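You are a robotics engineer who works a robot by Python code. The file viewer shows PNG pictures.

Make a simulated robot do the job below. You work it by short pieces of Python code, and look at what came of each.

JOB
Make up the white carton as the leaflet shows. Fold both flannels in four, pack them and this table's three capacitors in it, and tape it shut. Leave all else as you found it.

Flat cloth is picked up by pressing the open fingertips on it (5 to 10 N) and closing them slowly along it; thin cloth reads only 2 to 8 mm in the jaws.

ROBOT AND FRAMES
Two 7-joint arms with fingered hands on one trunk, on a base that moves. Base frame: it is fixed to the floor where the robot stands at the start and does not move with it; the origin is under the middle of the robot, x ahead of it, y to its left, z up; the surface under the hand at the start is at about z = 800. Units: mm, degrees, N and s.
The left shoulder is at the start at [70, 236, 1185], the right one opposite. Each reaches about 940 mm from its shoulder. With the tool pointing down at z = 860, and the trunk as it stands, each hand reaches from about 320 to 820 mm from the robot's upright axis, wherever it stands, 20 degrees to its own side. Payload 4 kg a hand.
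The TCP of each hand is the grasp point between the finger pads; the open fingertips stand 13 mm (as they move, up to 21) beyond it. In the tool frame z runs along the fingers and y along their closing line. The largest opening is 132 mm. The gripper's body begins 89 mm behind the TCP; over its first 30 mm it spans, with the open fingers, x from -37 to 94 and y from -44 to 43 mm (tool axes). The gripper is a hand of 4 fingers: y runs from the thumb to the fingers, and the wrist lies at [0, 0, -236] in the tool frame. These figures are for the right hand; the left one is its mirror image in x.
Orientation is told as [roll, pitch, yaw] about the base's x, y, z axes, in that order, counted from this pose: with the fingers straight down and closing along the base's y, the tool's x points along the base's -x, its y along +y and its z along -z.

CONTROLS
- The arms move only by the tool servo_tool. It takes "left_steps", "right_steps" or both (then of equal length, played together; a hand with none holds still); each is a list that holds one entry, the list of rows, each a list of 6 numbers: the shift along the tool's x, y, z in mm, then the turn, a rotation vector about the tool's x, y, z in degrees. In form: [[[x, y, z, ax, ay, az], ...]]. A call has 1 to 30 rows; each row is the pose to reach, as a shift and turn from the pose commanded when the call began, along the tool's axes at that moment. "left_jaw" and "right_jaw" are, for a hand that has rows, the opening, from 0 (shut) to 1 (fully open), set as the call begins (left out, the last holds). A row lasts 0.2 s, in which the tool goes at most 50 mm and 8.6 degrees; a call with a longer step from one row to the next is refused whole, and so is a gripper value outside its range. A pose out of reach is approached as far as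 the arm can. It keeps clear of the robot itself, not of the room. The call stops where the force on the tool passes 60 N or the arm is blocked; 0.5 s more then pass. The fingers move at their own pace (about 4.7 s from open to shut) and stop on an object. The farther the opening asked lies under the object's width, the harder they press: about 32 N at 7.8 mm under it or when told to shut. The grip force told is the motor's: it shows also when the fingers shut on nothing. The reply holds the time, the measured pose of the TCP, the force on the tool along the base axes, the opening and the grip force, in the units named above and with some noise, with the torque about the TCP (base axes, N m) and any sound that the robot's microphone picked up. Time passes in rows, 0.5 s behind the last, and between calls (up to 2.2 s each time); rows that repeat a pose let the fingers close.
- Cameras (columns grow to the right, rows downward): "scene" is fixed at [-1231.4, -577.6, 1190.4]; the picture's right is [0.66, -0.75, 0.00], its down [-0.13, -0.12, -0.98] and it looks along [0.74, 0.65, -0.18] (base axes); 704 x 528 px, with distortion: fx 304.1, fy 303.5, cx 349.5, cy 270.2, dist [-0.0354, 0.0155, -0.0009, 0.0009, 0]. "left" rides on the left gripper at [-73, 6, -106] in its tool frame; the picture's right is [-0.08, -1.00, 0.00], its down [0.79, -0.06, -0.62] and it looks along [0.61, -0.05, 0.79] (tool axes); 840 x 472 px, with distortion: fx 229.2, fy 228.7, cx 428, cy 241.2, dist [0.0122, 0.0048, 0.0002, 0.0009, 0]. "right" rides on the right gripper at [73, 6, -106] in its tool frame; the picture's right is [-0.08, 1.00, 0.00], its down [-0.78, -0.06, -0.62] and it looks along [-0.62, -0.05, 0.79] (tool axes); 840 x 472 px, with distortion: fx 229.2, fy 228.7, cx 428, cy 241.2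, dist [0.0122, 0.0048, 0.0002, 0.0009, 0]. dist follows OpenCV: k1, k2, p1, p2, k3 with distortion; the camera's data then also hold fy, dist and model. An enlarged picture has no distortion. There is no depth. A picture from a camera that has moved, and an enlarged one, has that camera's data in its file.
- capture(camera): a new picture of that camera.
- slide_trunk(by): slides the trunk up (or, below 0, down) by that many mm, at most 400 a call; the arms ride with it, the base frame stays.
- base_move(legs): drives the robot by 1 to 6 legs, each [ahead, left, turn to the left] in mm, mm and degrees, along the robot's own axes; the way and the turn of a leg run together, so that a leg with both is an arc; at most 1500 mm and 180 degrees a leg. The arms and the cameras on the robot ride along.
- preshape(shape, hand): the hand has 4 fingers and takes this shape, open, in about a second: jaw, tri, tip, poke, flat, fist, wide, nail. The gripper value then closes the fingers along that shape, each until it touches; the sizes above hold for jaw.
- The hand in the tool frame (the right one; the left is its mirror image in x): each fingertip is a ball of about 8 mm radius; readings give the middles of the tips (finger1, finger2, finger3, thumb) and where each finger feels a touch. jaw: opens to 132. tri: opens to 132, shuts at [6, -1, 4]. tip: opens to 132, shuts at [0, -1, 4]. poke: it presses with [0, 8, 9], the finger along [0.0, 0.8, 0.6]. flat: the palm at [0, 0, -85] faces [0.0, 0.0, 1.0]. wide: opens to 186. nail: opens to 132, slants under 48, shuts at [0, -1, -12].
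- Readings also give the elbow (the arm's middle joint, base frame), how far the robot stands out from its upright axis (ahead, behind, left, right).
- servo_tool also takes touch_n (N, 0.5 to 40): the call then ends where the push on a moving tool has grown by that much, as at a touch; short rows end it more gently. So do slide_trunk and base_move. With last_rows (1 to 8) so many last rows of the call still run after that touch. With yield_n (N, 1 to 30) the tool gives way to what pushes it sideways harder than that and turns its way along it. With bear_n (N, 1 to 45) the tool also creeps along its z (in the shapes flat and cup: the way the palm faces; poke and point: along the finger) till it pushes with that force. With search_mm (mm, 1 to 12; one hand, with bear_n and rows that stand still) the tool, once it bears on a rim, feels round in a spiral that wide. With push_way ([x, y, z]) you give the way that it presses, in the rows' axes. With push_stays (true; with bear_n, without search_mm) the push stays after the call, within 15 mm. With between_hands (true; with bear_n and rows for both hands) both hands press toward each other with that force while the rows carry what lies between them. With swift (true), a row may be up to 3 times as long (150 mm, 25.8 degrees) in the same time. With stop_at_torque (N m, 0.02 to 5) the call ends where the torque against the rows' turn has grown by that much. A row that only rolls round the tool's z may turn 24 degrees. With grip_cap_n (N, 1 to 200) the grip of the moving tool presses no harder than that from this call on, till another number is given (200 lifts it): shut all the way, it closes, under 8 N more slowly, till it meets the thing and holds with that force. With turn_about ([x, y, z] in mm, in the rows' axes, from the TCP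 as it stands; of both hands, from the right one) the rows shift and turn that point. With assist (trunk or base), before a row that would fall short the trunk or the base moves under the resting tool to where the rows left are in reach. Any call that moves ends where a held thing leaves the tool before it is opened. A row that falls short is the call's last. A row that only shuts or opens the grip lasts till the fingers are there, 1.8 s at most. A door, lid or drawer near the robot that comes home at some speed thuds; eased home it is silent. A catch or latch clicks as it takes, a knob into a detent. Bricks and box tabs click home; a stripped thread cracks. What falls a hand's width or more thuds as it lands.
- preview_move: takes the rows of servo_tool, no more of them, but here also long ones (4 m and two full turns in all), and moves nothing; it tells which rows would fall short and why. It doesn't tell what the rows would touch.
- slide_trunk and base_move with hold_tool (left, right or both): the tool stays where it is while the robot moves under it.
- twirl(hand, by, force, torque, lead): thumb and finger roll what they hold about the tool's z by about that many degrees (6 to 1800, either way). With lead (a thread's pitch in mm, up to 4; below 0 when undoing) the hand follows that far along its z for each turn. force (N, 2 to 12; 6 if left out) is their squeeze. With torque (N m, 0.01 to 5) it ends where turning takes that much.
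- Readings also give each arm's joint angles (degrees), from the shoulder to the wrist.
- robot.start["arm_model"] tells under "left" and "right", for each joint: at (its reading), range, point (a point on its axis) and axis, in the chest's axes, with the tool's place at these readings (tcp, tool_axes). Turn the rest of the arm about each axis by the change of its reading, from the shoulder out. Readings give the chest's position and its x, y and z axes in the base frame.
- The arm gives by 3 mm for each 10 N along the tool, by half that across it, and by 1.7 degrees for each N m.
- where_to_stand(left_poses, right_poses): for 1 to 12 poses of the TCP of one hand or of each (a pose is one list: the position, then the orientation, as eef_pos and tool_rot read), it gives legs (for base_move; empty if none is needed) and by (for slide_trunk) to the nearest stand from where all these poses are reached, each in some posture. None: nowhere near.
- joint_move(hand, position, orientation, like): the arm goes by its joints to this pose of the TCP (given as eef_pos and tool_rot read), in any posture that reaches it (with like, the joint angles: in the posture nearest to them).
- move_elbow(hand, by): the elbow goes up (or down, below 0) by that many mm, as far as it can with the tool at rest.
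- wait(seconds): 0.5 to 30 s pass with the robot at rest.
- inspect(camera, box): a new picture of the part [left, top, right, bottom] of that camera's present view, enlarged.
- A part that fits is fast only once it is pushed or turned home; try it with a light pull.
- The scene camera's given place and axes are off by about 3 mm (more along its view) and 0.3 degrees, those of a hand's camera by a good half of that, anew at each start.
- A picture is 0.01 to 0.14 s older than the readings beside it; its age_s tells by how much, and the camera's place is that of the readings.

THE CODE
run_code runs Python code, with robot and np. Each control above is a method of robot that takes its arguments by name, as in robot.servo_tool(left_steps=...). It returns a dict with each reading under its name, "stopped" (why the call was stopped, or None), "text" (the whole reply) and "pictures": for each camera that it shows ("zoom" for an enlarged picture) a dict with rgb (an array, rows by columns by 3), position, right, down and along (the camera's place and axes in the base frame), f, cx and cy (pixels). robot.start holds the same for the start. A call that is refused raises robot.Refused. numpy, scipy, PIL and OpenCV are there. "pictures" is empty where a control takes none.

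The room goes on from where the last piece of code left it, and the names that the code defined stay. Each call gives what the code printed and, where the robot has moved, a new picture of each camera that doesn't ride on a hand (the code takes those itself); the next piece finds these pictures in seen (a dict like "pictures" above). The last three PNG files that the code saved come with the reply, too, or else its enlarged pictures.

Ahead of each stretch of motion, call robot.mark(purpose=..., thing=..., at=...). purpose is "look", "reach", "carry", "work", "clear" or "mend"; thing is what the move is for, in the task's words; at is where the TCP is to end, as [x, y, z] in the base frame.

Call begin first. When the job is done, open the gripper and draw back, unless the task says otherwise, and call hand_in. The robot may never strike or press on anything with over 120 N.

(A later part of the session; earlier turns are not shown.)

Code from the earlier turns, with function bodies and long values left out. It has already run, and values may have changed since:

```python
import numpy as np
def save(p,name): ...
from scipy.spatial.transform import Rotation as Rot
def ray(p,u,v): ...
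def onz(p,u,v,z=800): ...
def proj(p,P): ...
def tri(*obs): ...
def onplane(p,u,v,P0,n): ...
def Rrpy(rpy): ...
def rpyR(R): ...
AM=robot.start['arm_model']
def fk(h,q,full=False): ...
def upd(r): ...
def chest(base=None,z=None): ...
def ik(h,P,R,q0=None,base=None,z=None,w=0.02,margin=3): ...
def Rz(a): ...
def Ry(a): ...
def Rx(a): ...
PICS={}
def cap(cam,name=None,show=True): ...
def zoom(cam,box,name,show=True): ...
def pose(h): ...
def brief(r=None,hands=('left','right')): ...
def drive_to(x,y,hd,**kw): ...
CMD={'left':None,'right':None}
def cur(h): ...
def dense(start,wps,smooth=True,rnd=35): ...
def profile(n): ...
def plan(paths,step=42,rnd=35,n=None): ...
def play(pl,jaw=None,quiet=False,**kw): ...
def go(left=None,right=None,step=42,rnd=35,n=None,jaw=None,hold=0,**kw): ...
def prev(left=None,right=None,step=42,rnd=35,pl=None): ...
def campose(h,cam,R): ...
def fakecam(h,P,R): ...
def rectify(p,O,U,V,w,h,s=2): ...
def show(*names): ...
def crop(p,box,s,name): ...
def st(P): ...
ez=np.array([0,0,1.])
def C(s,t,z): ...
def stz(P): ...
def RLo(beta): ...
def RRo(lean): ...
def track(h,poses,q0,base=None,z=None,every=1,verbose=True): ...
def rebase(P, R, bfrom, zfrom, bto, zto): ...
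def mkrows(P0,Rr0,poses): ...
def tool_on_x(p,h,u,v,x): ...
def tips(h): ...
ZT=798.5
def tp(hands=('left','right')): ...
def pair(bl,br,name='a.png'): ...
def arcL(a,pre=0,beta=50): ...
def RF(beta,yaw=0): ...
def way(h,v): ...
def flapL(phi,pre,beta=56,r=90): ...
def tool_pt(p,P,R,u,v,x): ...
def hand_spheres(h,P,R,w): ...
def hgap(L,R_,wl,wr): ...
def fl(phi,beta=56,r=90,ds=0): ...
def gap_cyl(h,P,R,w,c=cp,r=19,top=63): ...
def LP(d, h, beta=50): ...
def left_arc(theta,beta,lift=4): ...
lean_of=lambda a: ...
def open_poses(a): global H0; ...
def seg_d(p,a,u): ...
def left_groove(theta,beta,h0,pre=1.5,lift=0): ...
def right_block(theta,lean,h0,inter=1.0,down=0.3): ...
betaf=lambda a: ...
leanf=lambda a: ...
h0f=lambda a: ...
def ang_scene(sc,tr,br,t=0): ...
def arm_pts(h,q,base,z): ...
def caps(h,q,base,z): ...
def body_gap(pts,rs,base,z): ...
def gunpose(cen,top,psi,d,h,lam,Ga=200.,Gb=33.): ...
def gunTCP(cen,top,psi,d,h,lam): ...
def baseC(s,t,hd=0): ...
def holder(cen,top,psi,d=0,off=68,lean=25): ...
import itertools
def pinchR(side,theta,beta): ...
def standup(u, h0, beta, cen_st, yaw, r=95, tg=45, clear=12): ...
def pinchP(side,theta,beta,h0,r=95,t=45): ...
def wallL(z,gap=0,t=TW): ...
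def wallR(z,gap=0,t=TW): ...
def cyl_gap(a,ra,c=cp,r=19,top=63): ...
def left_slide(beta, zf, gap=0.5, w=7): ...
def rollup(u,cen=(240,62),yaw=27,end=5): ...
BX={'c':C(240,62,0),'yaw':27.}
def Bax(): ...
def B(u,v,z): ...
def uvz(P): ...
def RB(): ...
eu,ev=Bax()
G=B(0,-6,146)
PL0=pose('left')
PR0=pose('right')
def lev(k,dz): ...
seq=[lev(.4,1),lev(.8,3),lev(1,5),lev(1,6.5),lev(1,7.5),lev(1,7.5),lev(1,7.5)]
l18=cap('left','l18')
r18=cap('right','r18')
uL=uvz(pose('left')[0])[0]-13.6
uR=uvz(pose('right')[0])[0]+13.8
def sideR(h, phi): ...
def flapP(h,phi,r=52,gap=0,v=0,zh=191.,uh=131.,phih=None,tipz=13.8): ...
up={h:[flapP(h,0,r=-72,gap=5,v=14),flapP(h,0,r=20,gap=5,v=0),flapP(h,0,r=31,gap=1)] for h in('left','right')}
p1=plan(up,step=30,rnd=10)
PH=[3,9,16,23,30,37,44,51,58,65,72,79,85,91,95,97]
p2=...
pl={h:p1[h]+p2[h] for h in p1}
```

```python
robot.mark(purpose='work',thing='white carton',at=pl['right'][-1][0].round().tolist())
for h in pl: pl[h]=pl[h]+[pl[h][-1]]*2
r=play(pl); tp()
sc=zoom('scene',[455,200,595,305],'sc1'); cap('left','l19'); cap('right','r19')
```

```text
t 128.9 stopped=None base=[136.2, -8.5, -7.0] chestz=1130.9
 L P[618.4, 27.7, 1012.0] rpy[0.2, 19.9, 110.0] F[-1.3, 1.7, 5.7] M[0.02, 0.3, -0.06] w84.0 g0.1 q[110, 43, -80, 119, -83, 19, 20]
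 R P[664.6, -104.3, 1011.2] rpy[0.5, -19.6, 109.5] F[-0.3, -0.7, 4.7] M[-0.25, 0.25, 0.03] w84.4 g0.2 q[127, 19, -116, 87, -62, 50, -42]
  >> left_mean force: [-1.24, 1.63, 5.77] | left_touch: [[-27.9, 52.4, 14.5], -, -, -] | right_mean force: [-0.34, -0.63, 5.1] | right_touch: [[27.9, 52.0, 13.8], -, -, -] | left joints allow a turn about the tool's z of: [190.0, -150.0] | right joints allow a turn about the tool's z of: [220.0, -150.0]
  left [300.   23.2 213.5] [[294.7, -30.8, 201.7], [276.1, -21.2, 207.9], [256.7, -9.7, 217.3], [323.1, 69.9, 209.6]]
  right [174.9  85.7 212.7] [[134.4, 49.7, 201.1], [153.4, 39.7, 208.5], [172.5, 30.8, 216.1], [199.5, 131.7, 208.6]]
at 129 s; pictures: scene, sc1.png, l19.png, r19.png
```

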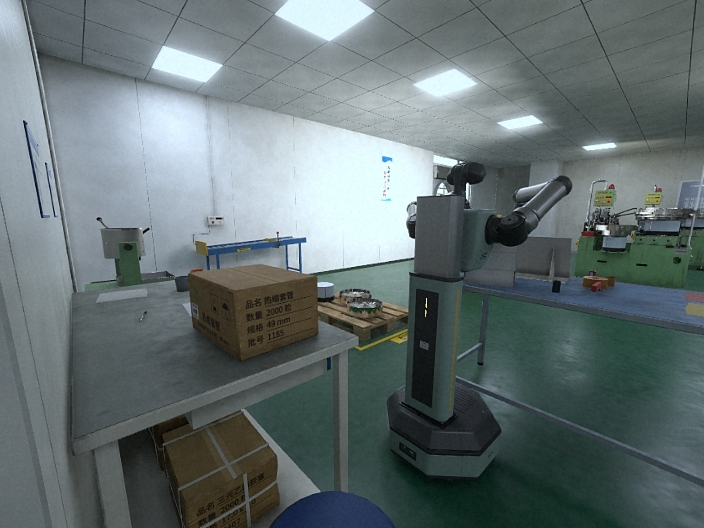

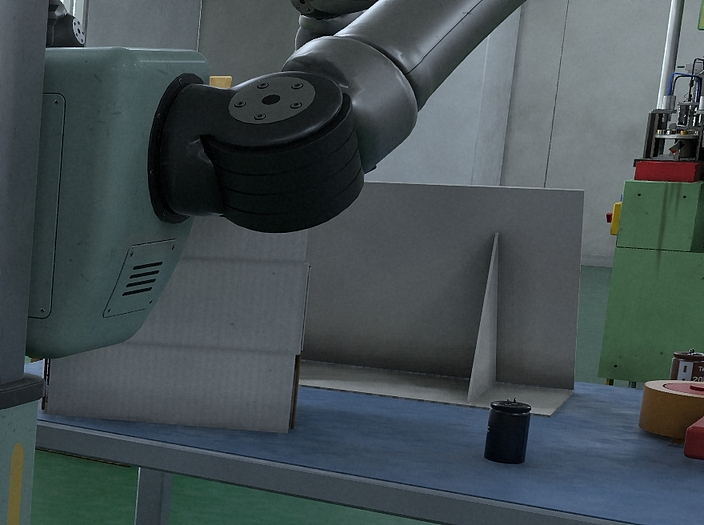

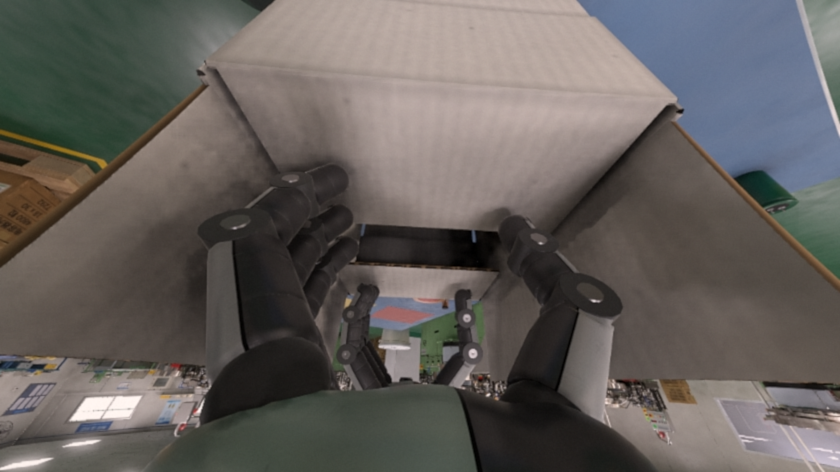

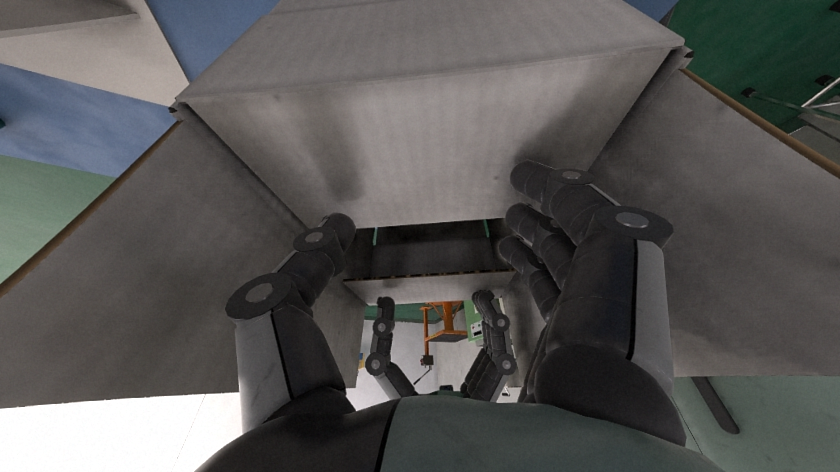

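```python
def flap_angle(p,u,v,sg,zh=191.,uh=131.,ln=90.):
    # angle of a short flap from a pixel on its free edge
    o,d=ray(p,u,v); o=uvz(o); eu,ev=Bax(); d=np.array([d@eu,d@ev,d[2]]); best=None
    for a in np.arange(0,150,0.25):
        q=np.array([sg*(uh-ln*np.sin(np.radians(a))),zh+ln*np.cos(np.radians(a))]); w=q-o[[0,2]]; dd=d[[0,2]]/np.linalg.norm(d[[0,2]])
        e=abs(w[0]*dd[1]-w[1]*dd[0])
        if w@dd>0 and(best is None or e<best[0]): best=(e,a)
    return best[1]
print('right flap seen from left',flap_angle(PICS['l19'],425,267,-1),'left flap from right',flap_angle(PICS['r19'],430,276,1))
for n,p,u,v in[('L near',PICS['l19'],205,68),('L far',PICS['l19'],677,103),('R far',PICS['r19'],177,101),('R near',PICS['r19'],685,47)]: print(n,uvz(onz(p,u,v,ZT+193)))
ph=lambda a:min(a,np.interp(a,[50,97],[50,70]))
p3={h:[flapP(h,a,r=40,phih=70) for a in (92,86,79,72,66,61,58,58)] for h in('left','right')}
robot.mark(purpose='work',thing='white carton',at=p3['right'][-1][0].round().tolist())
r=play(p3); tp()
cap('left','l20'); cap('right','r20')
```

```text
right flap seen from left 93.5 left flap from right 87.75
L near [129.9 -86.7 193. ]
L far [133.7  90.1 193. ]
R far [-134.1   88.6  193. ]
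R near [-134.6  -95.1  193. ]
t 131.6 stopped=None base=[136.3, -8.5, -7.0] chestz=1130.7
 L P[614.4, 39.3, 1033.6] rpy[-0.1, 20.0, 110.0] F[-0.2, 0.5, 0.5] M[-0.03, 0.01, -0.02] w84.0 g0.0 q[123, 45, -92, 121, -75, 25, 21]
 R P[669.4, -118.2, 1033.0] rpy[0.1, -20.0, 109.6] F[-0.1, 0.6, 0.4] M[-0.07, 0.03, 0.0] w84.8 g0.1 q[129, 19, -118, 85, -63, 53, -45]
  >> left_touch: [-, -, [28.0, 52.5, 13.5], -] | right_touch: [-, -, [-27.7, 52.8, 14.7], -] | left joints allow a turn about the tool's z of: [190.0, -150.0] | right joints allow a turn about the tool's z of: [220.0, -150.0]
  left [311.   17.8 235.1] [[305.6, -36.2, 223.0], [287.0, -26.5, 229.2], [267.0, -17.0, 237.7], [334.2, 64.5, 231.4]]
  right [161.7  92.2 234.5] [[121.2, 56.3, 221.1], [140.3, 46.2, 230.0], [159.3, 37.3, 237.7], [186.3, 138.3, 230.8]]
at 132 s; pictures: scene, l20.png, r20.png
```

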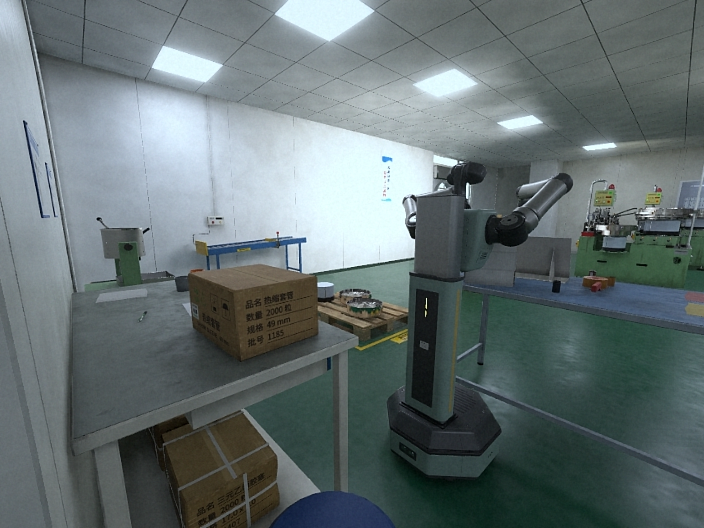

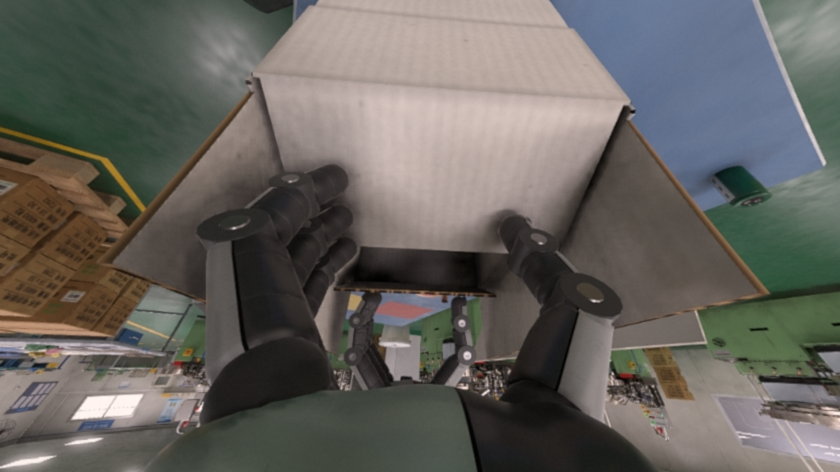

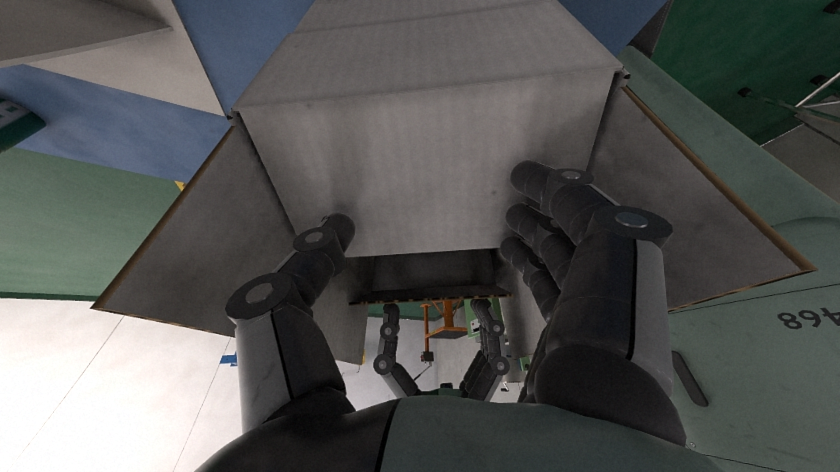

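```python
print('right',flap_angle(PICS['l20'],420,292,-1),'left',flap_angle(PICS['r20'],430,300,1))
seq=[(72,42),(88,45),(102,48),(114,50),(124,50),(132,50),(137,50),(139,50),(139,50)]
p4={h:[flapP(h,a,r=r_,phih=72) for a,r_ in seq] for h in('left','right')}
print(min(hgap(a,b,85,85) for a,b in zip(p4['left'],p4['right'])))
robot.mark(purpose='work',thing='white carton',at=p4['right'][-1][0].round().tolist())
r=play(p4); tp()
cap('left','l20',show=False); cap('right','r20')
p5={h:[flapP(h,a,r=r_,phih=72) for a,r_ in ((132,50),(120,50),(106,48),(92,46),(80,44),(72,42),(68,42))] for h in('left','right')}
r=play(p5); tp()
cap('left','l21'); cap('right','r21')
```

```text
right 66.0 left 61.75
56.97872214246735
t 133.7 stopped=None base=[136.3, -8.5, -7.0] chestz=1129.7
 L P[619.2, 24.9, 972.6] rpy[0.3, 17.8, 110.2] F[0.3, -1.8, 2.7] M[-0.06, 0.19, 0.11] w85.2 g0.1 q[120, 42, -99, 121, -70, 18, 22]
 R P[664.1, -103.7, 971.7] rpy[0.2, -17.8, 109.6] F[-0.7, 1.8, 3.1] M[-0.18, 0.14, -0.07] w84.8 g0.1 q[123, 19, -116, 90, -60, 44, -40]
  >> left_touch: [[-27.6, 52.7, 14.5], -, -, -] | right_touch: [[27.9, 53.8, 14.4], -, -, -] | left joints allow a turn about the tool's z of: [200.0, -150.0] | right joints allow a turn about the tool's z of: [220.0, -150.0]
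  left [297.4  24.4 174.1] [[292.2, -29.9, 161.1], [273.4, -20.0, 168.5], [253.3, -9.6, 176.7], [320.7, 70.9, 170.1]]
  right [175.4  85.1 173.2] [[135.0, 49.5, 161.5], [153.8, 39.2, 168.7], [173.1, 30.2, 175.6], [199.9, 131.2, 169.3]]
t 135.4 stopped=None base=[136.3, -8.5, -7.0] chestz=1129.2
 L P[616.8, 32.7, 1028.3] rpy[-0.1, 17.8, 110.0] F[-0.1, 0.3, -0.1] M[-0.06, -0.04, 0.01] w84.4 g0.1 q[129, 42, -101, 119, -70, 27, 22]
 R P[667.3, -111.0, 1027.5] rpy[-0.1, -18.0, 109.7] F[-0.1, 0.7, -0.4] M[-0.1, -0.01, 0.01] w84.8 g0.1 q[129, 18, -117, 86, -64, 51, -44]
  >> left joints allow a turn about the tool's z of: [200.0, -150.0] | right joints allow a turn about the tool's z of: [220.0, -150.0]
  left [304.8  21.  229.8] [[299.7, -32.7, 217.1], [281.0, -23.4, 223.9], [260.8, -13.0, 232.1], [328.1, 67.6, 226.1]]
  right [168.6  89.2 229. ] [[128.2, 53.7, 217.0], [147.0, 43.4, 224.3], [166.2, 34.2, 231.3], [193.1, 135.3, 225.4]]
at 135 s; pictures: scene, r20.png, l21.png, r21.png
```

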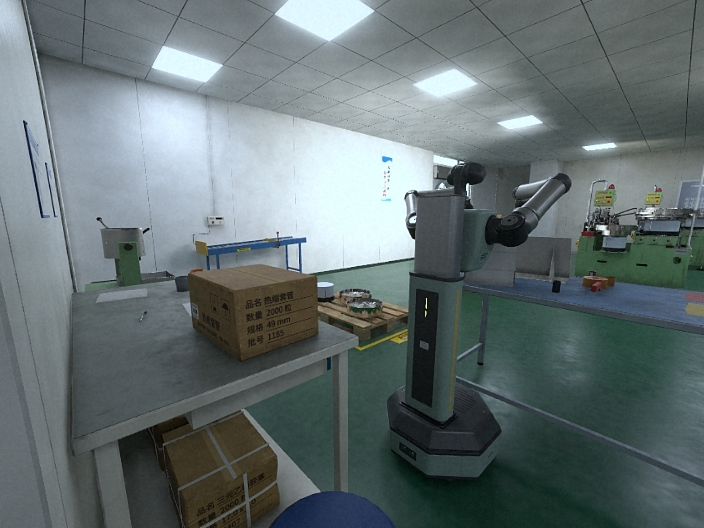

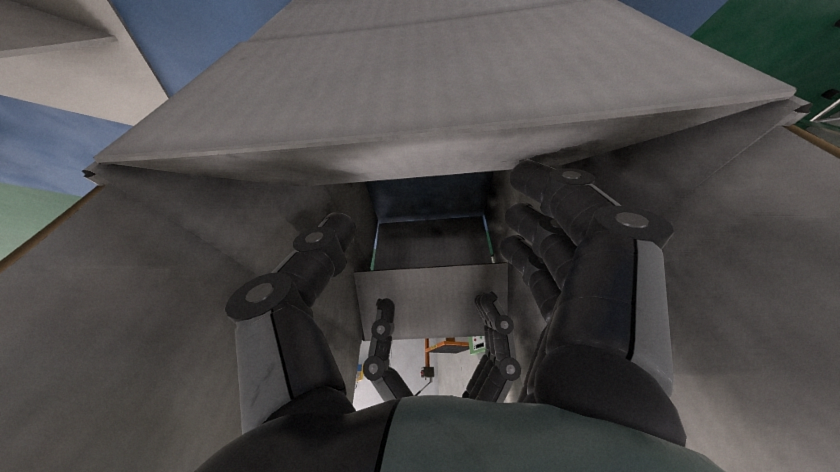

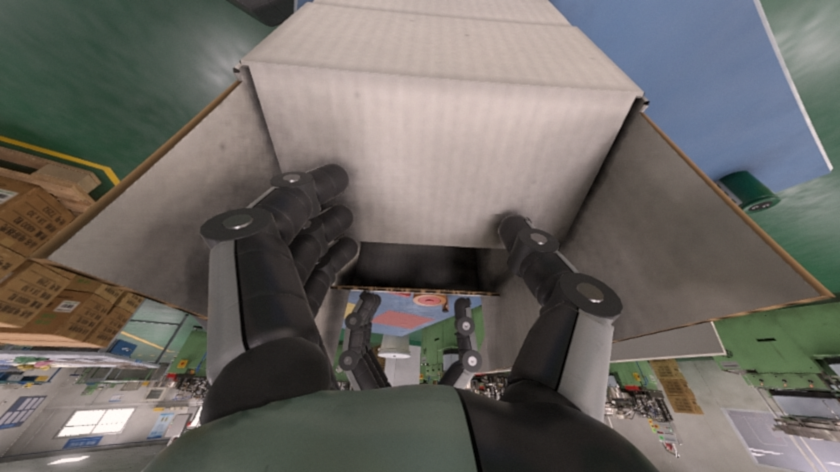

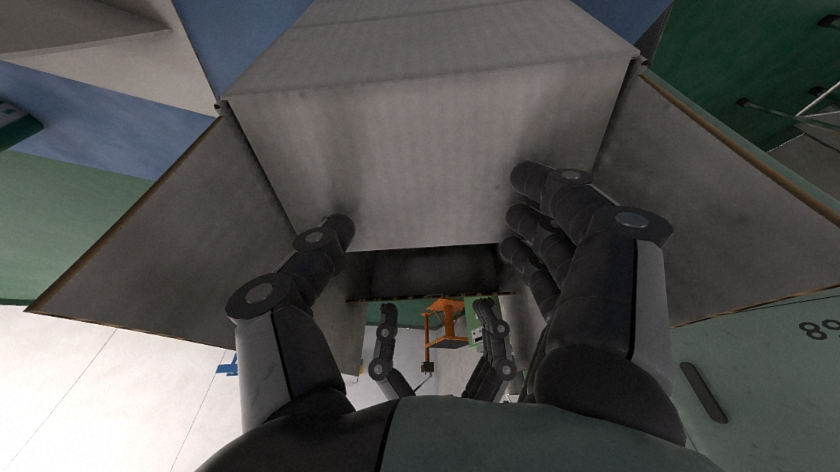

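```python
print('deep: left',flap_angle(PICS['r20'],430,267,1))
print('right',flap_angle(PICS['l21'],420,290,-1),'left',flap_angle(PICS['r21'],430,297,1))
print('own: left',flap_angle(PICS['l21'],420,245,1),'right',flap_angle(PICS['r21'],430,247,-1))
r=upd(robot.wait(seconds=1)); brief(r)
zoom('left',[300,200,560,380],'a'); zoom('right',[300,200,560,380],'b')
```

```text
deep: left 134.5
right 72.0 left 68.0
own: left 68.5 right 68.25
t 136.4 stopped=None base=[136.3, -8.5, -7.0] chestz=1129.2
 L P[617.0, 32.6, 1028.1] rpy[0.0, 17.8, 110.0] F[-0.2, 0.3, -0.3] M[-0.06, -0.05, 0.02] w84.4 g0.0 q[129, 42, -101, 119, -70, 27, 22]
 R P[667.3, -110.9, 1027.5] rpy[-0.1, -18.0, 109.7] F[-0.1, 0.4, 0.0] M[-0.09, 0.0, 0.02] w84.8 g0.1 q[129, 18, -117, 86, -64, 51, -44]
  >> left_mean force: [-0.12, 0.27, -0.22] | right_mean force: [-0.12, 0.41, -0.08] | right_touch: [-, -, [-25.8, 53.0, 14.0], -]
at 136 s; pictures: scene, a.png, b.png
```

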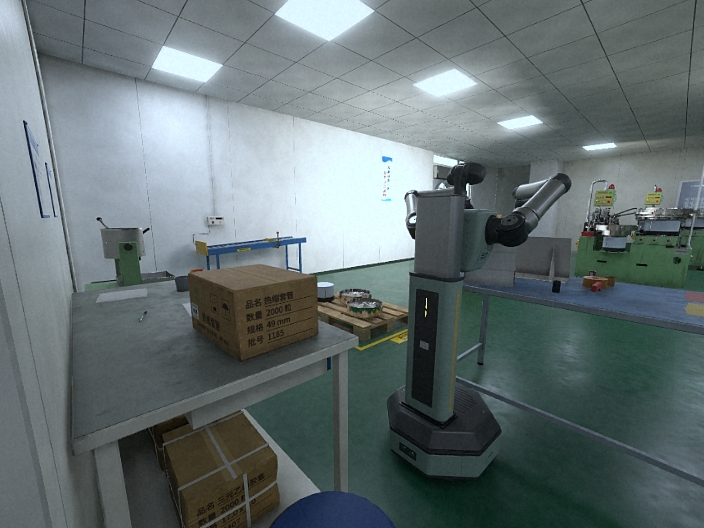

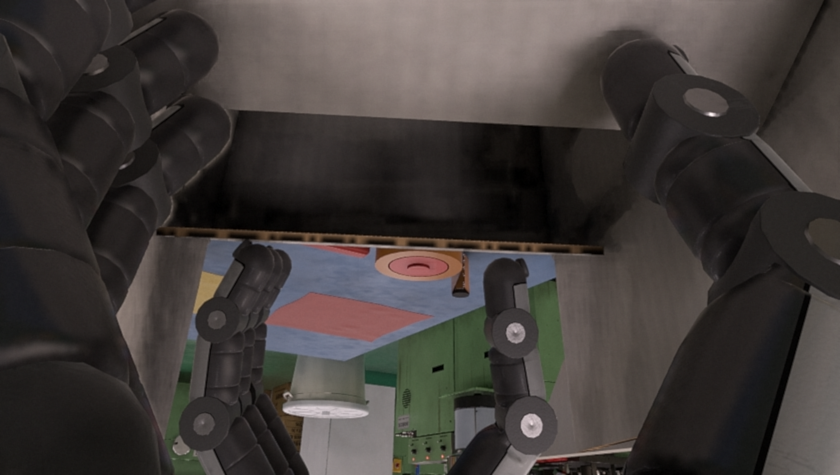

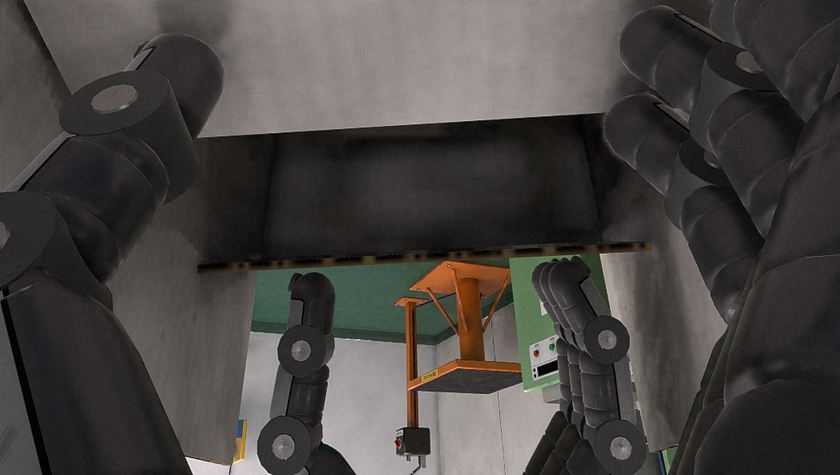

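```python
seq=[(80,44,73),(95,47,74),(110,50,76),(124,52,78),(136,54,81),(146,55,84),(155,56,87),(163,57,89),(169,57,90),(174,57,90),(177,57,90),(178,57,90),(178,57,90)]
p6={h:[flapP(h,a,r=r_,phih=b) for a,r_,b in seq] for h in('left','right')}
print([round(hgap(a,b,85,85)) for a,b in zip(p6['left'],p6['right'])],uvz(p6['left'][-1][0]))
prev(pl=p6)
```

```text
[75, 61, 47, 41, 36, 34, 34, 39, 46, 55, 61, 63, 63] [ 94.5  -0.  139.7]
every row is in reach
left fingertips at the last pose, as now bent (base frame): [[556.0, 54.0, 932.0], [564.0, 32.0, 933.0], [571.0, 11.0, 933.0], [659.0, 67.0, 934.0]]
right fingertips at the last pose, as now bent (base frame): [[634.0, -167.0, 933.0], [626.0, -145.0, 933.0], [619.0, -123.0, 933.0], [723.0, -111.0, 934.0]]
at 136 s; pictures: scene
```

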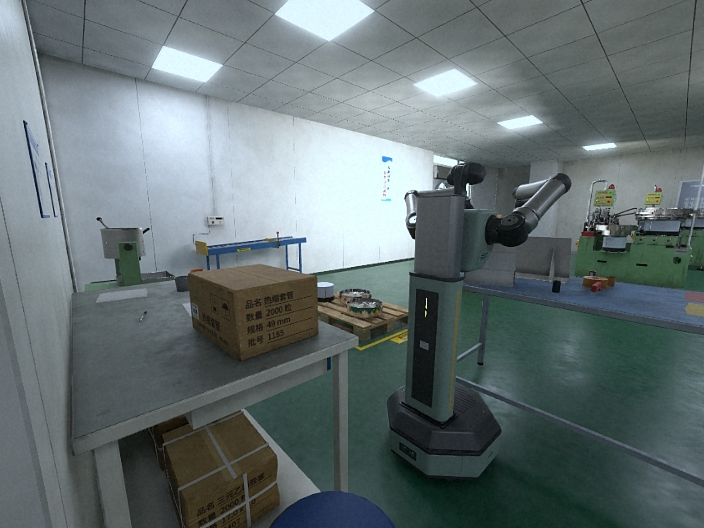

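```python
robot.mark(purpose='work',thing='white carton',at=p6['right'][-1][0].round().tolist())
r=play({h:p6[h][:6] for h in p6},quiet=True)
r=play({h:p6[h][6:12] for h in p6},touch_n=7); tp()
cap('left','l22'); cap('right','r22')
```

```text
t 139.9 stopped=None base=[136.3, -8.5, -7.0] chestz=1129.2
 L P[610.9, 48.7, 938.9] rpy[-0.1, -0.1, 110.3] F[0.5, -2.7, 1.4] M[0.0, 0.03, 0.16] w84.4 g0.1 q[128, 27, -114, 115, -71, 27, 23]
 R P[673.2, -128.1, 938.1] rpy[0.1, 0.0, 109.6] F[-1.0, 3.6, 2.3] M[-0.18, 0.06, -0.15] w84.4 g0.0 q[126, 10, -122, 91, -64, 35, -38]
  >> left_touch: [[-30.0, 50.0, 5.4], -, -, -] | right_touch: [[28.8, 50.1, 6.4], -, -, -] | left joints allow a turn about the tool's z of: [200.0, -150.0] | right joints allow a turn about the tool's z of: [210.0, -150.0]
  left [319.9  13.1 140.4] [[317.3, -41.8, 134.8], [297.5, -32.0, 134.5], [276.1, -20.9, 135.4], [344.5, 59.1, 136.7]]
  right [152.4  97.2 139.6] [[109.6, 62.9, 135.0], [129.5, 52.0, 134.8], [149.7, 42.4, 134.9], [175.8, 143.9, 135.7]]
at 140 s; pictures: scene, l22.png, r22.png
```

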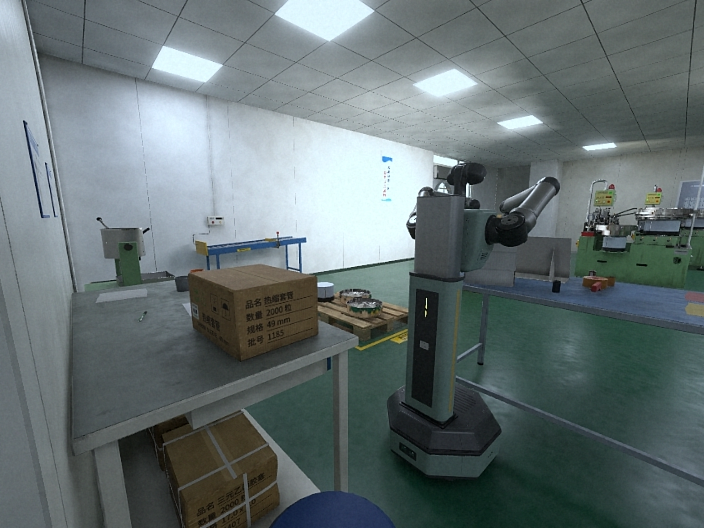

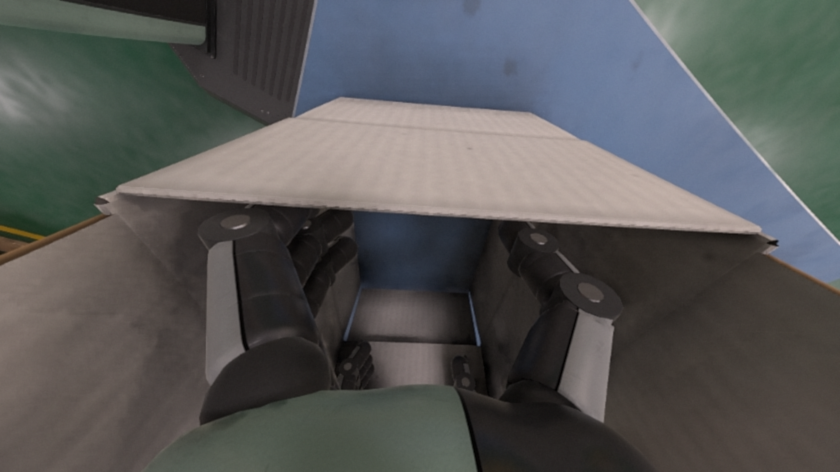

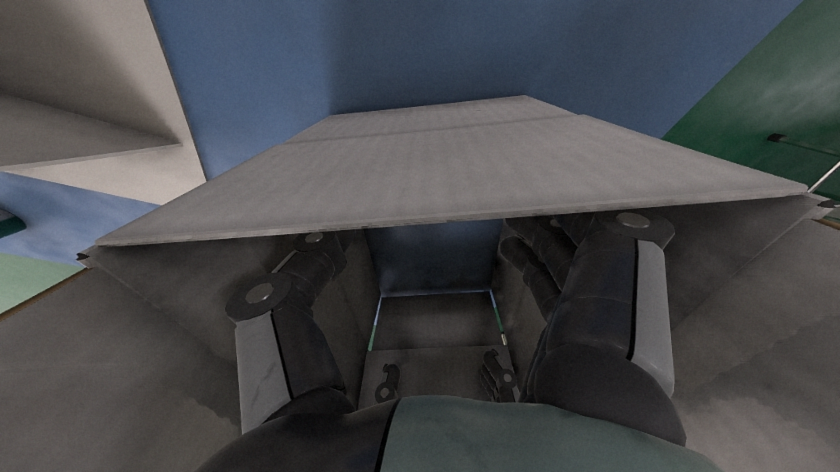

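```python
seq=[(170,57,90),(158,56,87),(145,55,84),(131,53,80),(116,51,77),(100,48,75),(85,46,73),(68,46,72),(55,50,72)]
p7={h:[flapP(h,a,r=r_,phih=b) for a,r_,b in seq] for h in('left','right')}
robot.mark(purpose='clear',thing='white carton',at=p7['right'][-1][0].round().tolist())
r=play(p7); tp()
cap('left','l23'); cap('right','r23')
```

```text
t 142.1 stopped=None base=[136.3, -8.5, -7.0] chestz=1129.2
 L P[616.5, 32.8, 1040.0] rpy[-0.2, 18.0, 110.0] F[-0.3, -0.2, -0.1] M[0.02, -0.05, 0.03] w84.4 g0.0 q[134, 41, -106, 119, -66, 30, 23]
 R P[667.1, -111.1, 1039.4] rpy[0.1, -17.9, 109.7] F[0.0, 0.5, -0.3] M[-0.08, 0.01, 0.01] w84.8 g0.0 q[130, 18, -117, 85, -65, 53, -44]
  >> left joints allow a turn about the tool's z of: [200.0, -150.0] | right joints allow a turn about the tool's z of: [220.0, -150.0]
  left [304.8  20.7 241.5] [[300.0, -32.9, 228.9], [281.0, -23.7, 235.5], [260.9, -13.3, 243.8], [328.1, 67.3, 237.9]]
  right [168.5  89.  240.9] [[127.8, 53.6, 229.5], [146.8, 43.2, 236.3], [166.1, 34.1, 243.3], [193.0, 135.1, 237.1]]
at 142 s; pictures: scene, l23.png, r23.png
```

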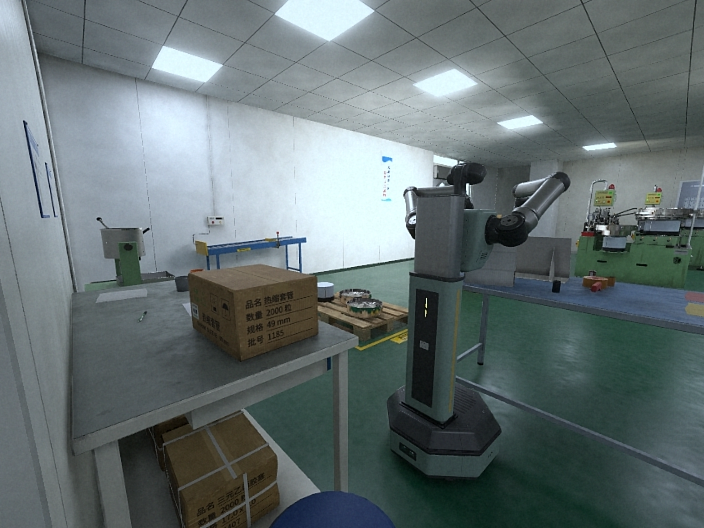

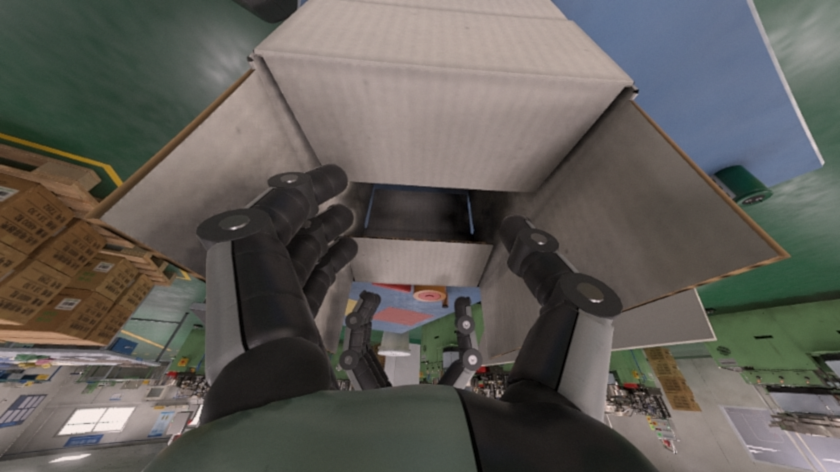

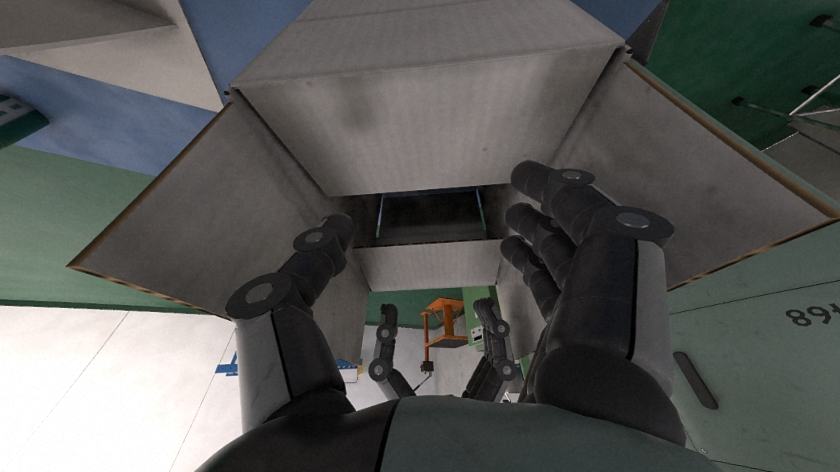

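```python
l23,r23=PICS['l23'],PICS['r23']
print('right',flap_angle(l23,420,239,-1),'left',flap_angle(r23,430,242,1))
print('own: left',flap_angle(l23,420,186,1),'right',flap_angle(r23,430,189,-1))
for n,p,u,v in[('L near',l23,254,54),('L far',l23,634,86),('R far',r23,232,87),('R near',r23,626,46)]: print(n,uvz(onz(p,u,v,ZT+193)))
for n,p,u,v in[('near top L',l23,88,215),('far top L',l23,788,258),('far top R',r23,68,266)]: print(n,uvz(onz(p,u,v,ZT+284)))
```

```text
right 104.25 left 102.75
own: left 101.0 right 100.5
L near [131.  -84.7 193. ]
L far [133.7  93.4 193. ]
R far [-134.4   87.3  193. ]
R near [-134.8  -95.4  193. ]
near top L [126.  -87.4 284. ]
far top L [126.7  98.4 284. ]
far top R [-124.2  101.9  284. ]
at 142 s; pictures: none, as the robot has not moved
```

```python
BX['c']=B(-1,0.2,0); BX['yaw']=27-1.8; eu,ev=Bax()
for n,p,u,v in[('L near',l23,254,54),('L far',l23,634,86),('R far',r23,232,87),('R near',r23,626,46)]: print(n,uvz(onz(p,u,v,ZT+193)))
def gunT(u,z,lam,Ga=200.,Gb=33.,v=0):
    eu,ev=Bax(); l=np.radians(lam); up=np.sin(l)*eu+np.cos(l)*ez; b=-np.cos(l)*eu+np.sin(l)*ez
    return B(u,v,z)+Ga*up+Gb*b,np.stack([np.cross(b,ev),b,ev],1)
def holdR(lean_u=0,lean_v=0):
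    eu,ev=Bax(); R=np.stack([np.cross(-ev,-ez),-ev,-ez],1)
    return Rot.from_rotvec(-ev*np.radians(lean_u)*-1).as_matrix()@Rot.from_rotvec(eu*np.radians(lean_v)).as_matrix()@R
print('lean check',uvz(B(0,0,0)-holdR(20,0)[:,2]*100),uvz(B(0,0,0)-holdR(0,20)[:,2]*100))
def holdR(lean_u=0,lean_v=0):
    eu,ev=Bax(); R=np.stack([np.cross(-ev,-ez),-ev,-ez],1)
    return Rot.from_rotvec(-ev*np.radians(lean_u)).as_matrix()@Rot.from_rotvec(eu*np.radians(lean_v)).as_matrix()@R
print('lean check',uvz(B(0,0,0)-holdR(20,0)[:,2]*100),uvz(B(0,0,0)-holdR(0,20)[:,2]*100))
```

```text
L near [129.3 -89.  193. ]
L far [137.5  88.9 193. ]
R far [-130.6   91.2  193. ]
R near [-136.7  -91.3  193. ]
lean check [-34.2  -0.   94. ] [ 0.  34.2 94. ]
lean check [34.2  0.  94. ] [ 0.  34.2 94. ]
at 142 s; pictures: none, as the robot has not moved
```

```python
def stroke(top): return [(-146,top-50,10),(-146,top-5,10),(-125,top+12,12),(-50,top+12,15),(40,top+12,38),(125,top+12,48),(146,top-5,50),(146,top-50,52),(150,top-50,25)]
def eval_stand(base,zt,top,verbose=False):
    q=np.array([80,35,-90,80,0,20,150.]); es_=[]; bg=1e9; ag=1e9; qs=[]
    H1=(B(80,0,top+14),holdR(15,0)); H2=(B(-20,68,top+16),holdR(0,30))
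    q1,e1,er1=ik('left',*H1,q0=[120,30,-110,100,-70,30,0],base=base,z=zt); q2,e2,er2=ik('left',*H2,q0=q1,base=base,z=zt)
    for i,k in enumerate(stroke(top)):
        P,R=gunT(*k); q,e,er=ik('right',P,R,q0=q,base=base,z=zt); es_.append(round(e+3*er)); qs.append(q)
        a,ra=caps('right',q,base,zt); hs,hr_=hand_spheres('right',P,R,26)
        gs=np.array([P+R[:,0]*x for x in(95,60,30,-30)]+[P-R[:,0]*90+R[:,1]*24]); gr=np.r_[20,20,20,20,58]
        A_=np.vstack([a[3:],hs,gs]); rA=np.r_[ra[3:],hr_,gr]
        bg=min(bg,body_gap(A_[4:],rA[4:],base,zt))
        Hh,qh=(H1,q1) if i<=3 else (H2,q2)
        b,rb=caps('left',qh,base,zt); h2,r2=hand_spheres('left',*Hh,60 if i<=3 else 10); B_=np.vstack([b,h2]); rB=np.r_[rb,r2]
        g=(np.linalg.norm(A_[:,None]-B_[None],axis=2)-rA[:,None]-rB[None]).min(); ag=min(ag,g)
        if verbose: print(k,q.round().astype(int),round(g))
    qs=np.array(qs); rg=np.array(AM['right']['range']); mg=np.minimum(qs-rg[:,0],rg[:,1]-qs).min()
    return max(es_),round(e1+3*er1),round(e2+3*er2),round(bg),round(ag),round(mg),q1.round().astype(int).tolist(),q2.round().astype(int).tolist()
out=[]
for sb,tb,hd,zt in itertools.product((200,300,400),(-430,-490,-550),(0,-15,-30),(1180,1280)):
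    x=eval_stand(baseC(sb,tb,hd),zt,197); out.append(((sb,tb,hd,zt),x))
for o in sorted(out,key=lambda o:sum(o[1][:3])*3+max(0,30-o[1][3])+max(0,25-o[1][4])-o[1][5]*.3)[:16]: print(o)
```

```text
((400, -490, -30, 1280), (0, 0, 0, -8, 33, 14, [114, 48, -114, 125, -65, 0, 41], [110, 21, -138, 64, -51, 64, 16]))
((300, -550, -30, 1280), (0, 0, 2, 20, 5, 3, [118, 65, -118, 122, -68, 3, 21], [105, 21, -144, 44, -76, 73, -20]))
((300, -490, -15, 1280), (0, 0, 0, -14, 25, 3, [113, 44, -113, 121, -62, 4, 28], [109, 7, -144, 56, -48, 73, 9]))
((400, -550, -30, 1280), (0, 0, 11, 44, -9, 13, [113, 48, -115, 114, -64, 4, 30], [103, 13, -144, 39, -60, 76, 0]))
((400, -490, -15, 1280), (0, 0, 6, 11, -4, 5, [109, 27, -109, 111, -62, 4, 35], [103, -6, -144, 39, -46, 79, 15]))
((300, -490, -30, 1280), (0, 0, 0, -36, 12, 3, [119, 67, -117, 134, -69, 0, 31], [112, 36, -132, 72, -67, 55, 0]))
((400, -490, -30, 1180), (0, 0, 0, -8, -17, 3, [125, 48, -108, 123, -73, 14, 42], [122, 19, -144, 65, -51, 74, 18]))
((300, -430, -15, 1280), (1, 0, 0, -50, 26, 3, [114, 44, -112, 133, -63, 0, 38], [110, 17, -129, 74, -58, 57, 10]))
((400, -430, -30, 1280), (0, 0, 0, -50, 21, 5, [115, 45, -113, 134, -66, -3, 53], [109, 30, -123, 79, -60, 49, 19]))
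((200, -490, 0, 1280), (5, 0, 20, 13, 6, 3, [111, 38, -112, 114, -60, 9, 12], [105, -5, -144, 44, -59, 77, -10]))
((400, -490, -15, 1180), (7, 0, 10, 11, -18, 3, [119, 28, -104, 110, -68, 16, 36], [114, -4, -144, 45, -43, 85, 22]))
((400, -550, -30, 1180), (0, 0, 22, 44, -29, 5, [123, 48, -110, 112, -73, 15, 31], [114, 14, -144, 46, -66, 78, 0]))
((300, -550, -15, 1280), (0, 0, 28, 45, -13, 3, [111, 41, -114, 109, -62, 8, 18], [103, 4, -144, 39, -56, 76, -2]))
((200, -490, 0, 1180), (0, 0, 28, 34, -18, 3, [121, 38, -107, 112, -68, 21, 13], [117, -2, -144, 51, -57, 82, -5]))
((300, -490, -15, 1180), (0, 0, 6, -14, -44, 3, [123, 44, -107, 120, -70, 17, 29], [117, 5, -144, 53, -64, 81, -2]))
((300, -550, -30, 1180), (6, 0, 17, 24, -46, 3, [128, 64, -112, 120, -79, 15, 22], [118, 24, -144, 52, -81, 73, -19]))
at 142 s; pictures: none, as the robot has not moved
```

```python
def eval_stand(base,zt,top,verbose=False):
    q=np.array([80,35,-90,80,0,20,150.]); es_=[]; bg=1e9; ag=1e9; qs=[]
    H1=(B(80,0,top+14),holdR(12,0)); H2=(B(70,72,top+16),holdR(0,25))
    q1,e1,er1=ik('left',*H1,q0=[120,30,-110,100,-70,30,0],base=base,z=zt); q2,e2,er2=ik('left',*H2,q0=q1,base=base,z=zt)
    for i,k in enumerate(stroke(top)):
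        P,R=gunT(*k); q,e,er=ik('right',P,R,q0=q,base=base,z=zt); es_.append(round(e+3*er)); qs.append(q)
        a,ra=caps('right',q,base,zt); hs,hr_=hand_spheres('right',P,R,26)
        gs=np.array([P+R[:,0]*x for x in(85,60,30,-30)]); gr=np.r_[20,20,20,20]
        A_=np.vstack([a[3:],hs,gs]); rA=np.r_[ra[3:],hr_,gr]
        g0=body_gap(A_[4:],rA[4:],base,zt)+15; bg=min(bg,g0)
        Hh,qh=(H1,q1) if i<=3 else (H2,q2)
        b,rb=caps('left',qh,base,zt); h2,r2=hand_spheres('left',*Hh,60 if i<=3 else 10); B_=np.vstack([b,h2]); rB=np.r_[rb,r2]
        g=(np.linalg.norm(A_[:,None]-B_[None],axis=2)-rA[:,None]-rB[None]).min(); ag=min(ag,g)
        if verbose: print(k,q.round().astype(int),round(g),round(g0))
    qs=np.array(qs); rg=np.array(AM['right']['range']); mg=np.minimum(qs-rg[:,0],rg[:,1]-qs).min()
    return max(es_),round(e1+3*er1),round(e2+3*er2),round(bg),round(ag),round(mg),q1.round().astype(int).tolist(),q2.round().astype(int).tolist()
out=[]
for sb,tb,hd,zt in itertools.product((150,250,350),(-470,-530),(0,-15,-30),(1200,1280)):
    x=eval_stand(baseC(sb,tb,hd),zt,197); out.append(((sb,tb,hd,zt),x))
for o in sorted(out,key=lambda o:sum(o[1][:3])*3+max(0,30-o[1][3])+max(0,35-o[1][4])-o[1][5]*.3)[:10]: print(o)
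```

```text
((350, -530, -15, 1280), (0, 0, 0, 52, 35, 3, [110, 32, -112, 106, -64, 9, 25], [111, 12, -141, 61, -55, 64, 4]))
((350, -530, -30, 1280), (0, 0, 0, 21, 49, 3, [116, 54, -117, 120, -68, 5, 30], [112, 41, -127, 77, -73, 46, -2]))
((350, -530, -15, 1200), (0, 0, 0, 52, 16, 3, [118, 32, -108, 106, -69, 18, 26], [119, 9, -144, 61, -60, 73, 1]))
((350, -470, -15, 1280), (0, 0, 0, -6, 59, 3, [111, 33, -110, 118, -64, 5, 35], [110, 23, -123, 78, -67, 48, 5]))
((350, -530, -30, 1200), (0, 0, 0, 21, 1, 3, [124, 54, -112, 119, -75, 14, 31], [121, 39, -130, 75, -81, 53, -6]))
((350, -470, -15, 1200), (0, 0, 0, -6, 24, 3, [120, 34, -106, 118, -69, 16, 36], [119, 21, -125, 77, -71, 56, 4]))
((250, -470, 0, 1280), (10, 0, 0, 3, 33, 3, [111, 29, -110, 113, -62, 9, 20], [112, 7, -136, 67, -59, 61, -4]))
((250, -530, -15, 1200), (7, 0, 0, 52, -3, 3, [122, 47, -112, 114, -72, 18, 18], [121, 20, -144, 64, -73, 68, -17]))
((250, -470, -15, 1280), (0, 0, 0, -27, 28, 3, [115, 50, -115, 127, -66, 5, 26], [112, 35, -125, 84, -73, 45, -4]))
((350, -470, -30, 1280), (0, 0, 0, -35, 35, 6, [117, 54, -115, 131, -68, 2, 41], [113, 49, -121, 94, -72, 39, 9]))
at 142 s; pictures: none, as the robot has not moved
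```

```python
def long_tip(sg,b,r,gap=0,zh=194.,vh=89.):
    a=np.radians(b); return np.array([sg*(vh-r*np.sin(a)+(11.3+gap)*np.cos(a)),zh+r*np.cos(a)+(11.3+gap)*np.sin(a)])
def thumb_pose(u,vz,R,w): return B(u,vz[0],vz[1])-R@np.array([0,-10-w/2,4]),R
def Lfold(b,w,gap=0,zh=194.):
    R=holdR(np.interp(b,[0,90],[0,6]),np.interp(b,[0,12,32,90],[15,14,3,0]))
    return thumb_pose(80,long_tip(1,b,np.interp(b,[0,30,90],[68,68,50]),gap,zh),R,w)
def Rfold(b,gap=0,zh=194.):
    return thumb_pose(12,long_tip(-1,b,np.interp(b,[0,90],[66,55]),gap,zh),holdR(-6,-20),85)
La=Lfold(0,132,gap=9); Ra=Rfold(0,gap=6)
pA=plan({'left':[(B(76,5,318),holdR(8,4)),(La[0]+ez*48,La[1]),La],'right':[(B(-70,-8,322),holdR(-14,-4)),(B(-20,-150,315),holdR(-8,-16)),Ra]},rnd=22,step=36)
bB=[0,3,8,14,20,26,31]; bC=list(np.linspace(31,88,14)[1:]); wC=np.interp(np.arange(1,14),[0,12.5],[132,60])
pB={'left':[Lfold(b,132) for b in bB],'right':[Rfold(b) for b in bB]}
pC={'left':[Lfold(b,w) for b,w in zip(bC,wC)],'right':[Rfold(b) for b in bC]}
def flap_gap(h,p,w,b,zh=194.):
    c,rr=hand_spheres(h,*p,w); q=np.array([uvz(x) for x in c]); out=[]
    for sg in(-1,1):
        a=np.radians(b); o=np.array([sg*90.5,zh]); d=np.array([-sg*np.sin(a),np.cos(a)])
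        k=np.clip((q[:,1:]-o)@d,0,90); e=np.linalg.norm(q[:,1:]-o-k[:,None]*d,axis=1); e=np.hypot(e,np.maximum(np.abs(q[:,0])-126,0))
        out.append(round((e-rr-1.5).min()))
    return out
print('A',[(round(hgap(a,b,120,85)),flap_gap('left',a,min(132,85+5.6*(i+1)),0),flap_gap('right',b,85,0)) for i,(a,b) in enumerate(zip(pA['left'],pA['right']))])
print('B',[(round(hgap(a,b,132,85)),flap_gap('left',a,132,x),flap_gap('right',b,85,x)) for x,a,b in zip(bB,pB['left'],pB['right'])])
print('C',[(round(hgap(a,b,w,85)),flap_gap('left',a,w,x),flap_gap('right',b,85,x)) for x,w,a,b in zip(bC,wC,pC['left'],pC['right'])])
prev(pl={h:pA[h]+pB[h]+pC[h] for h in pA})
```

```text
A [(89, [21, 26], [26, 26]), (87, [21, 22], [23, 29]), (79, [21, 18], [25, 41]), (73, [26, 16], [13, 70]), (80, [38, 19], [18, 98]), (78, [49, 17], [43, 127]), (75, [60, 17], [35, 157]), (83, [67, 16], [23, 181]), (81, [57, 9], [4, 183]), (79, [49, 6], [5, 186]), (78, [47, 6], [6, 187])]
B [(62, [38, -3], [0, 181]), (57, [30, -2], [0, 174]), (49, [18, -1], [0, 161]), (40, [5, 0], [0, 145]), (32, [4, 0], [0, 129]), (28, [15, 0], [0, 114]), (28, [23, 0], [0, 102])]
C [(28, [23, 0], [0, 92]), (29, [23, 0], [0, 83]), (29, [22, 0], [0, 74]), (30, [20, 0], [0, 65]), (30, [18, 0], [0, 58]), (30, [15, 0], [0, 51]), (30, [12, 1], [1, 44]), (30, [9, 1], [1, 39]), (29, [6, 1], [1, 34]), (28, [3, 1], [1, 31]), (27, [0, 1], [1, 28]), (27, [-1, 1], [1, 27]), (26, [-2, 1], [1, 26])]
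every row is in reach
left fingertips at the last pose, as now bent (base frame): [[563.0, 41.0, 1002.0], [570.0, 20.0, 1005.0], [577.0, -2.0, 1007.0], [667.0, 52.0, 1006.0]]
right fingertips at the last pose, as now bent (base frame): [[521.0, -87.0, 967.0], [513.0, -65.0, 969.0], [506.0, -43.0, 972.0], [606.0, -39.0, 1005.0]]
at 142 s; pictures: scene
```

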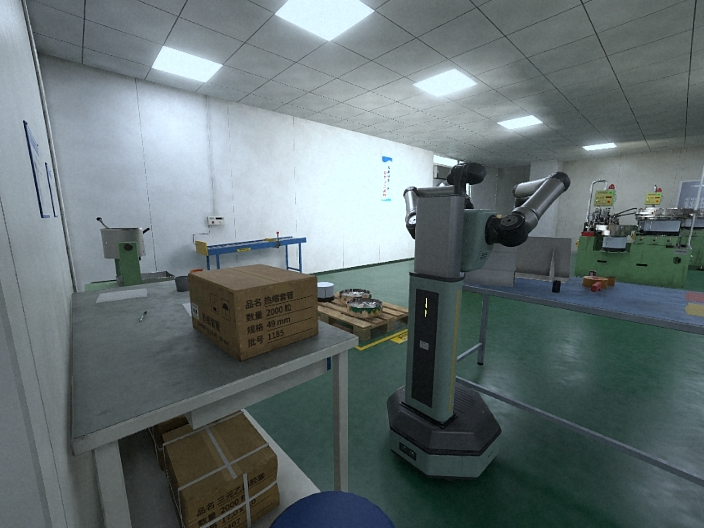

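```python
La=Lfold(0,132,gap=17); Ra=Rfold(0,gap=12)
pA=plan({'left':[(B(76,5,318),holdR(8,4)),(La[0]+ez*50,La[1]),La],'right':[(B(-70,-8,325),holdR(-14,-4)),(B(-20,-160,320),holdR(-8,-16)),Ra]},rnd=22,step=33)
robot.mark(purpose='reach',thing='white carton',at=La[0].round().tolist())
r=play(pA,jaw={'left':1.0})
def tb_(hands=('left','right')):
    for h in hands: print(' ',h,uvz(pose(h)[0]),np.array([uvz(t) for t in tips(h)]).round(1).tolist())
tb_(); cap('left','l24'); cap('right','r24')
```

```text
t 145.6 stopped=None base=[136.3, -8.5, -7.0] chestz=1130.0
 L P[660.9, 49.3, 1084.9] rpy[14.8, 0.2, 108.2] F[-0.1, 0.3, 0.2] M[-0.05, -0.03, 0.03] w132.0 g0.0 q[144, 12, -137, 84, -69, 70, -6]
 R P[483.8, -77.1, 1044.3] rpy[-20.1, -6.0, 107.9] F[0.0, 0.2, -0.1] M[-0.03, 0.01, -0.01] w84.8 g0.0 q[142, 31, -94, 139, -62, 25, 6]
  >> left joints allow a turn about the tool's z of: [180.0, -180.0] | right joints allow a turn about the tool's z of: [160.0, -180.0]
  left [ 78.5  44.9 286.4] [[101.2, -27.9, 300.6], [78.0, -28.4, 300.5], [55.8, -27.8, 300.1], [78.7, 117.8, 263.2]]
  right [  12.8 -162.6  245.8] [[-7.4, -207.9, 221.9], [15.2, -208.5, 223.9], [37.4, -208.0, 226.5], [11.1, -112.3, 260.1]]
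at 146 s; pictures: scene, l24.png, r24.png
```

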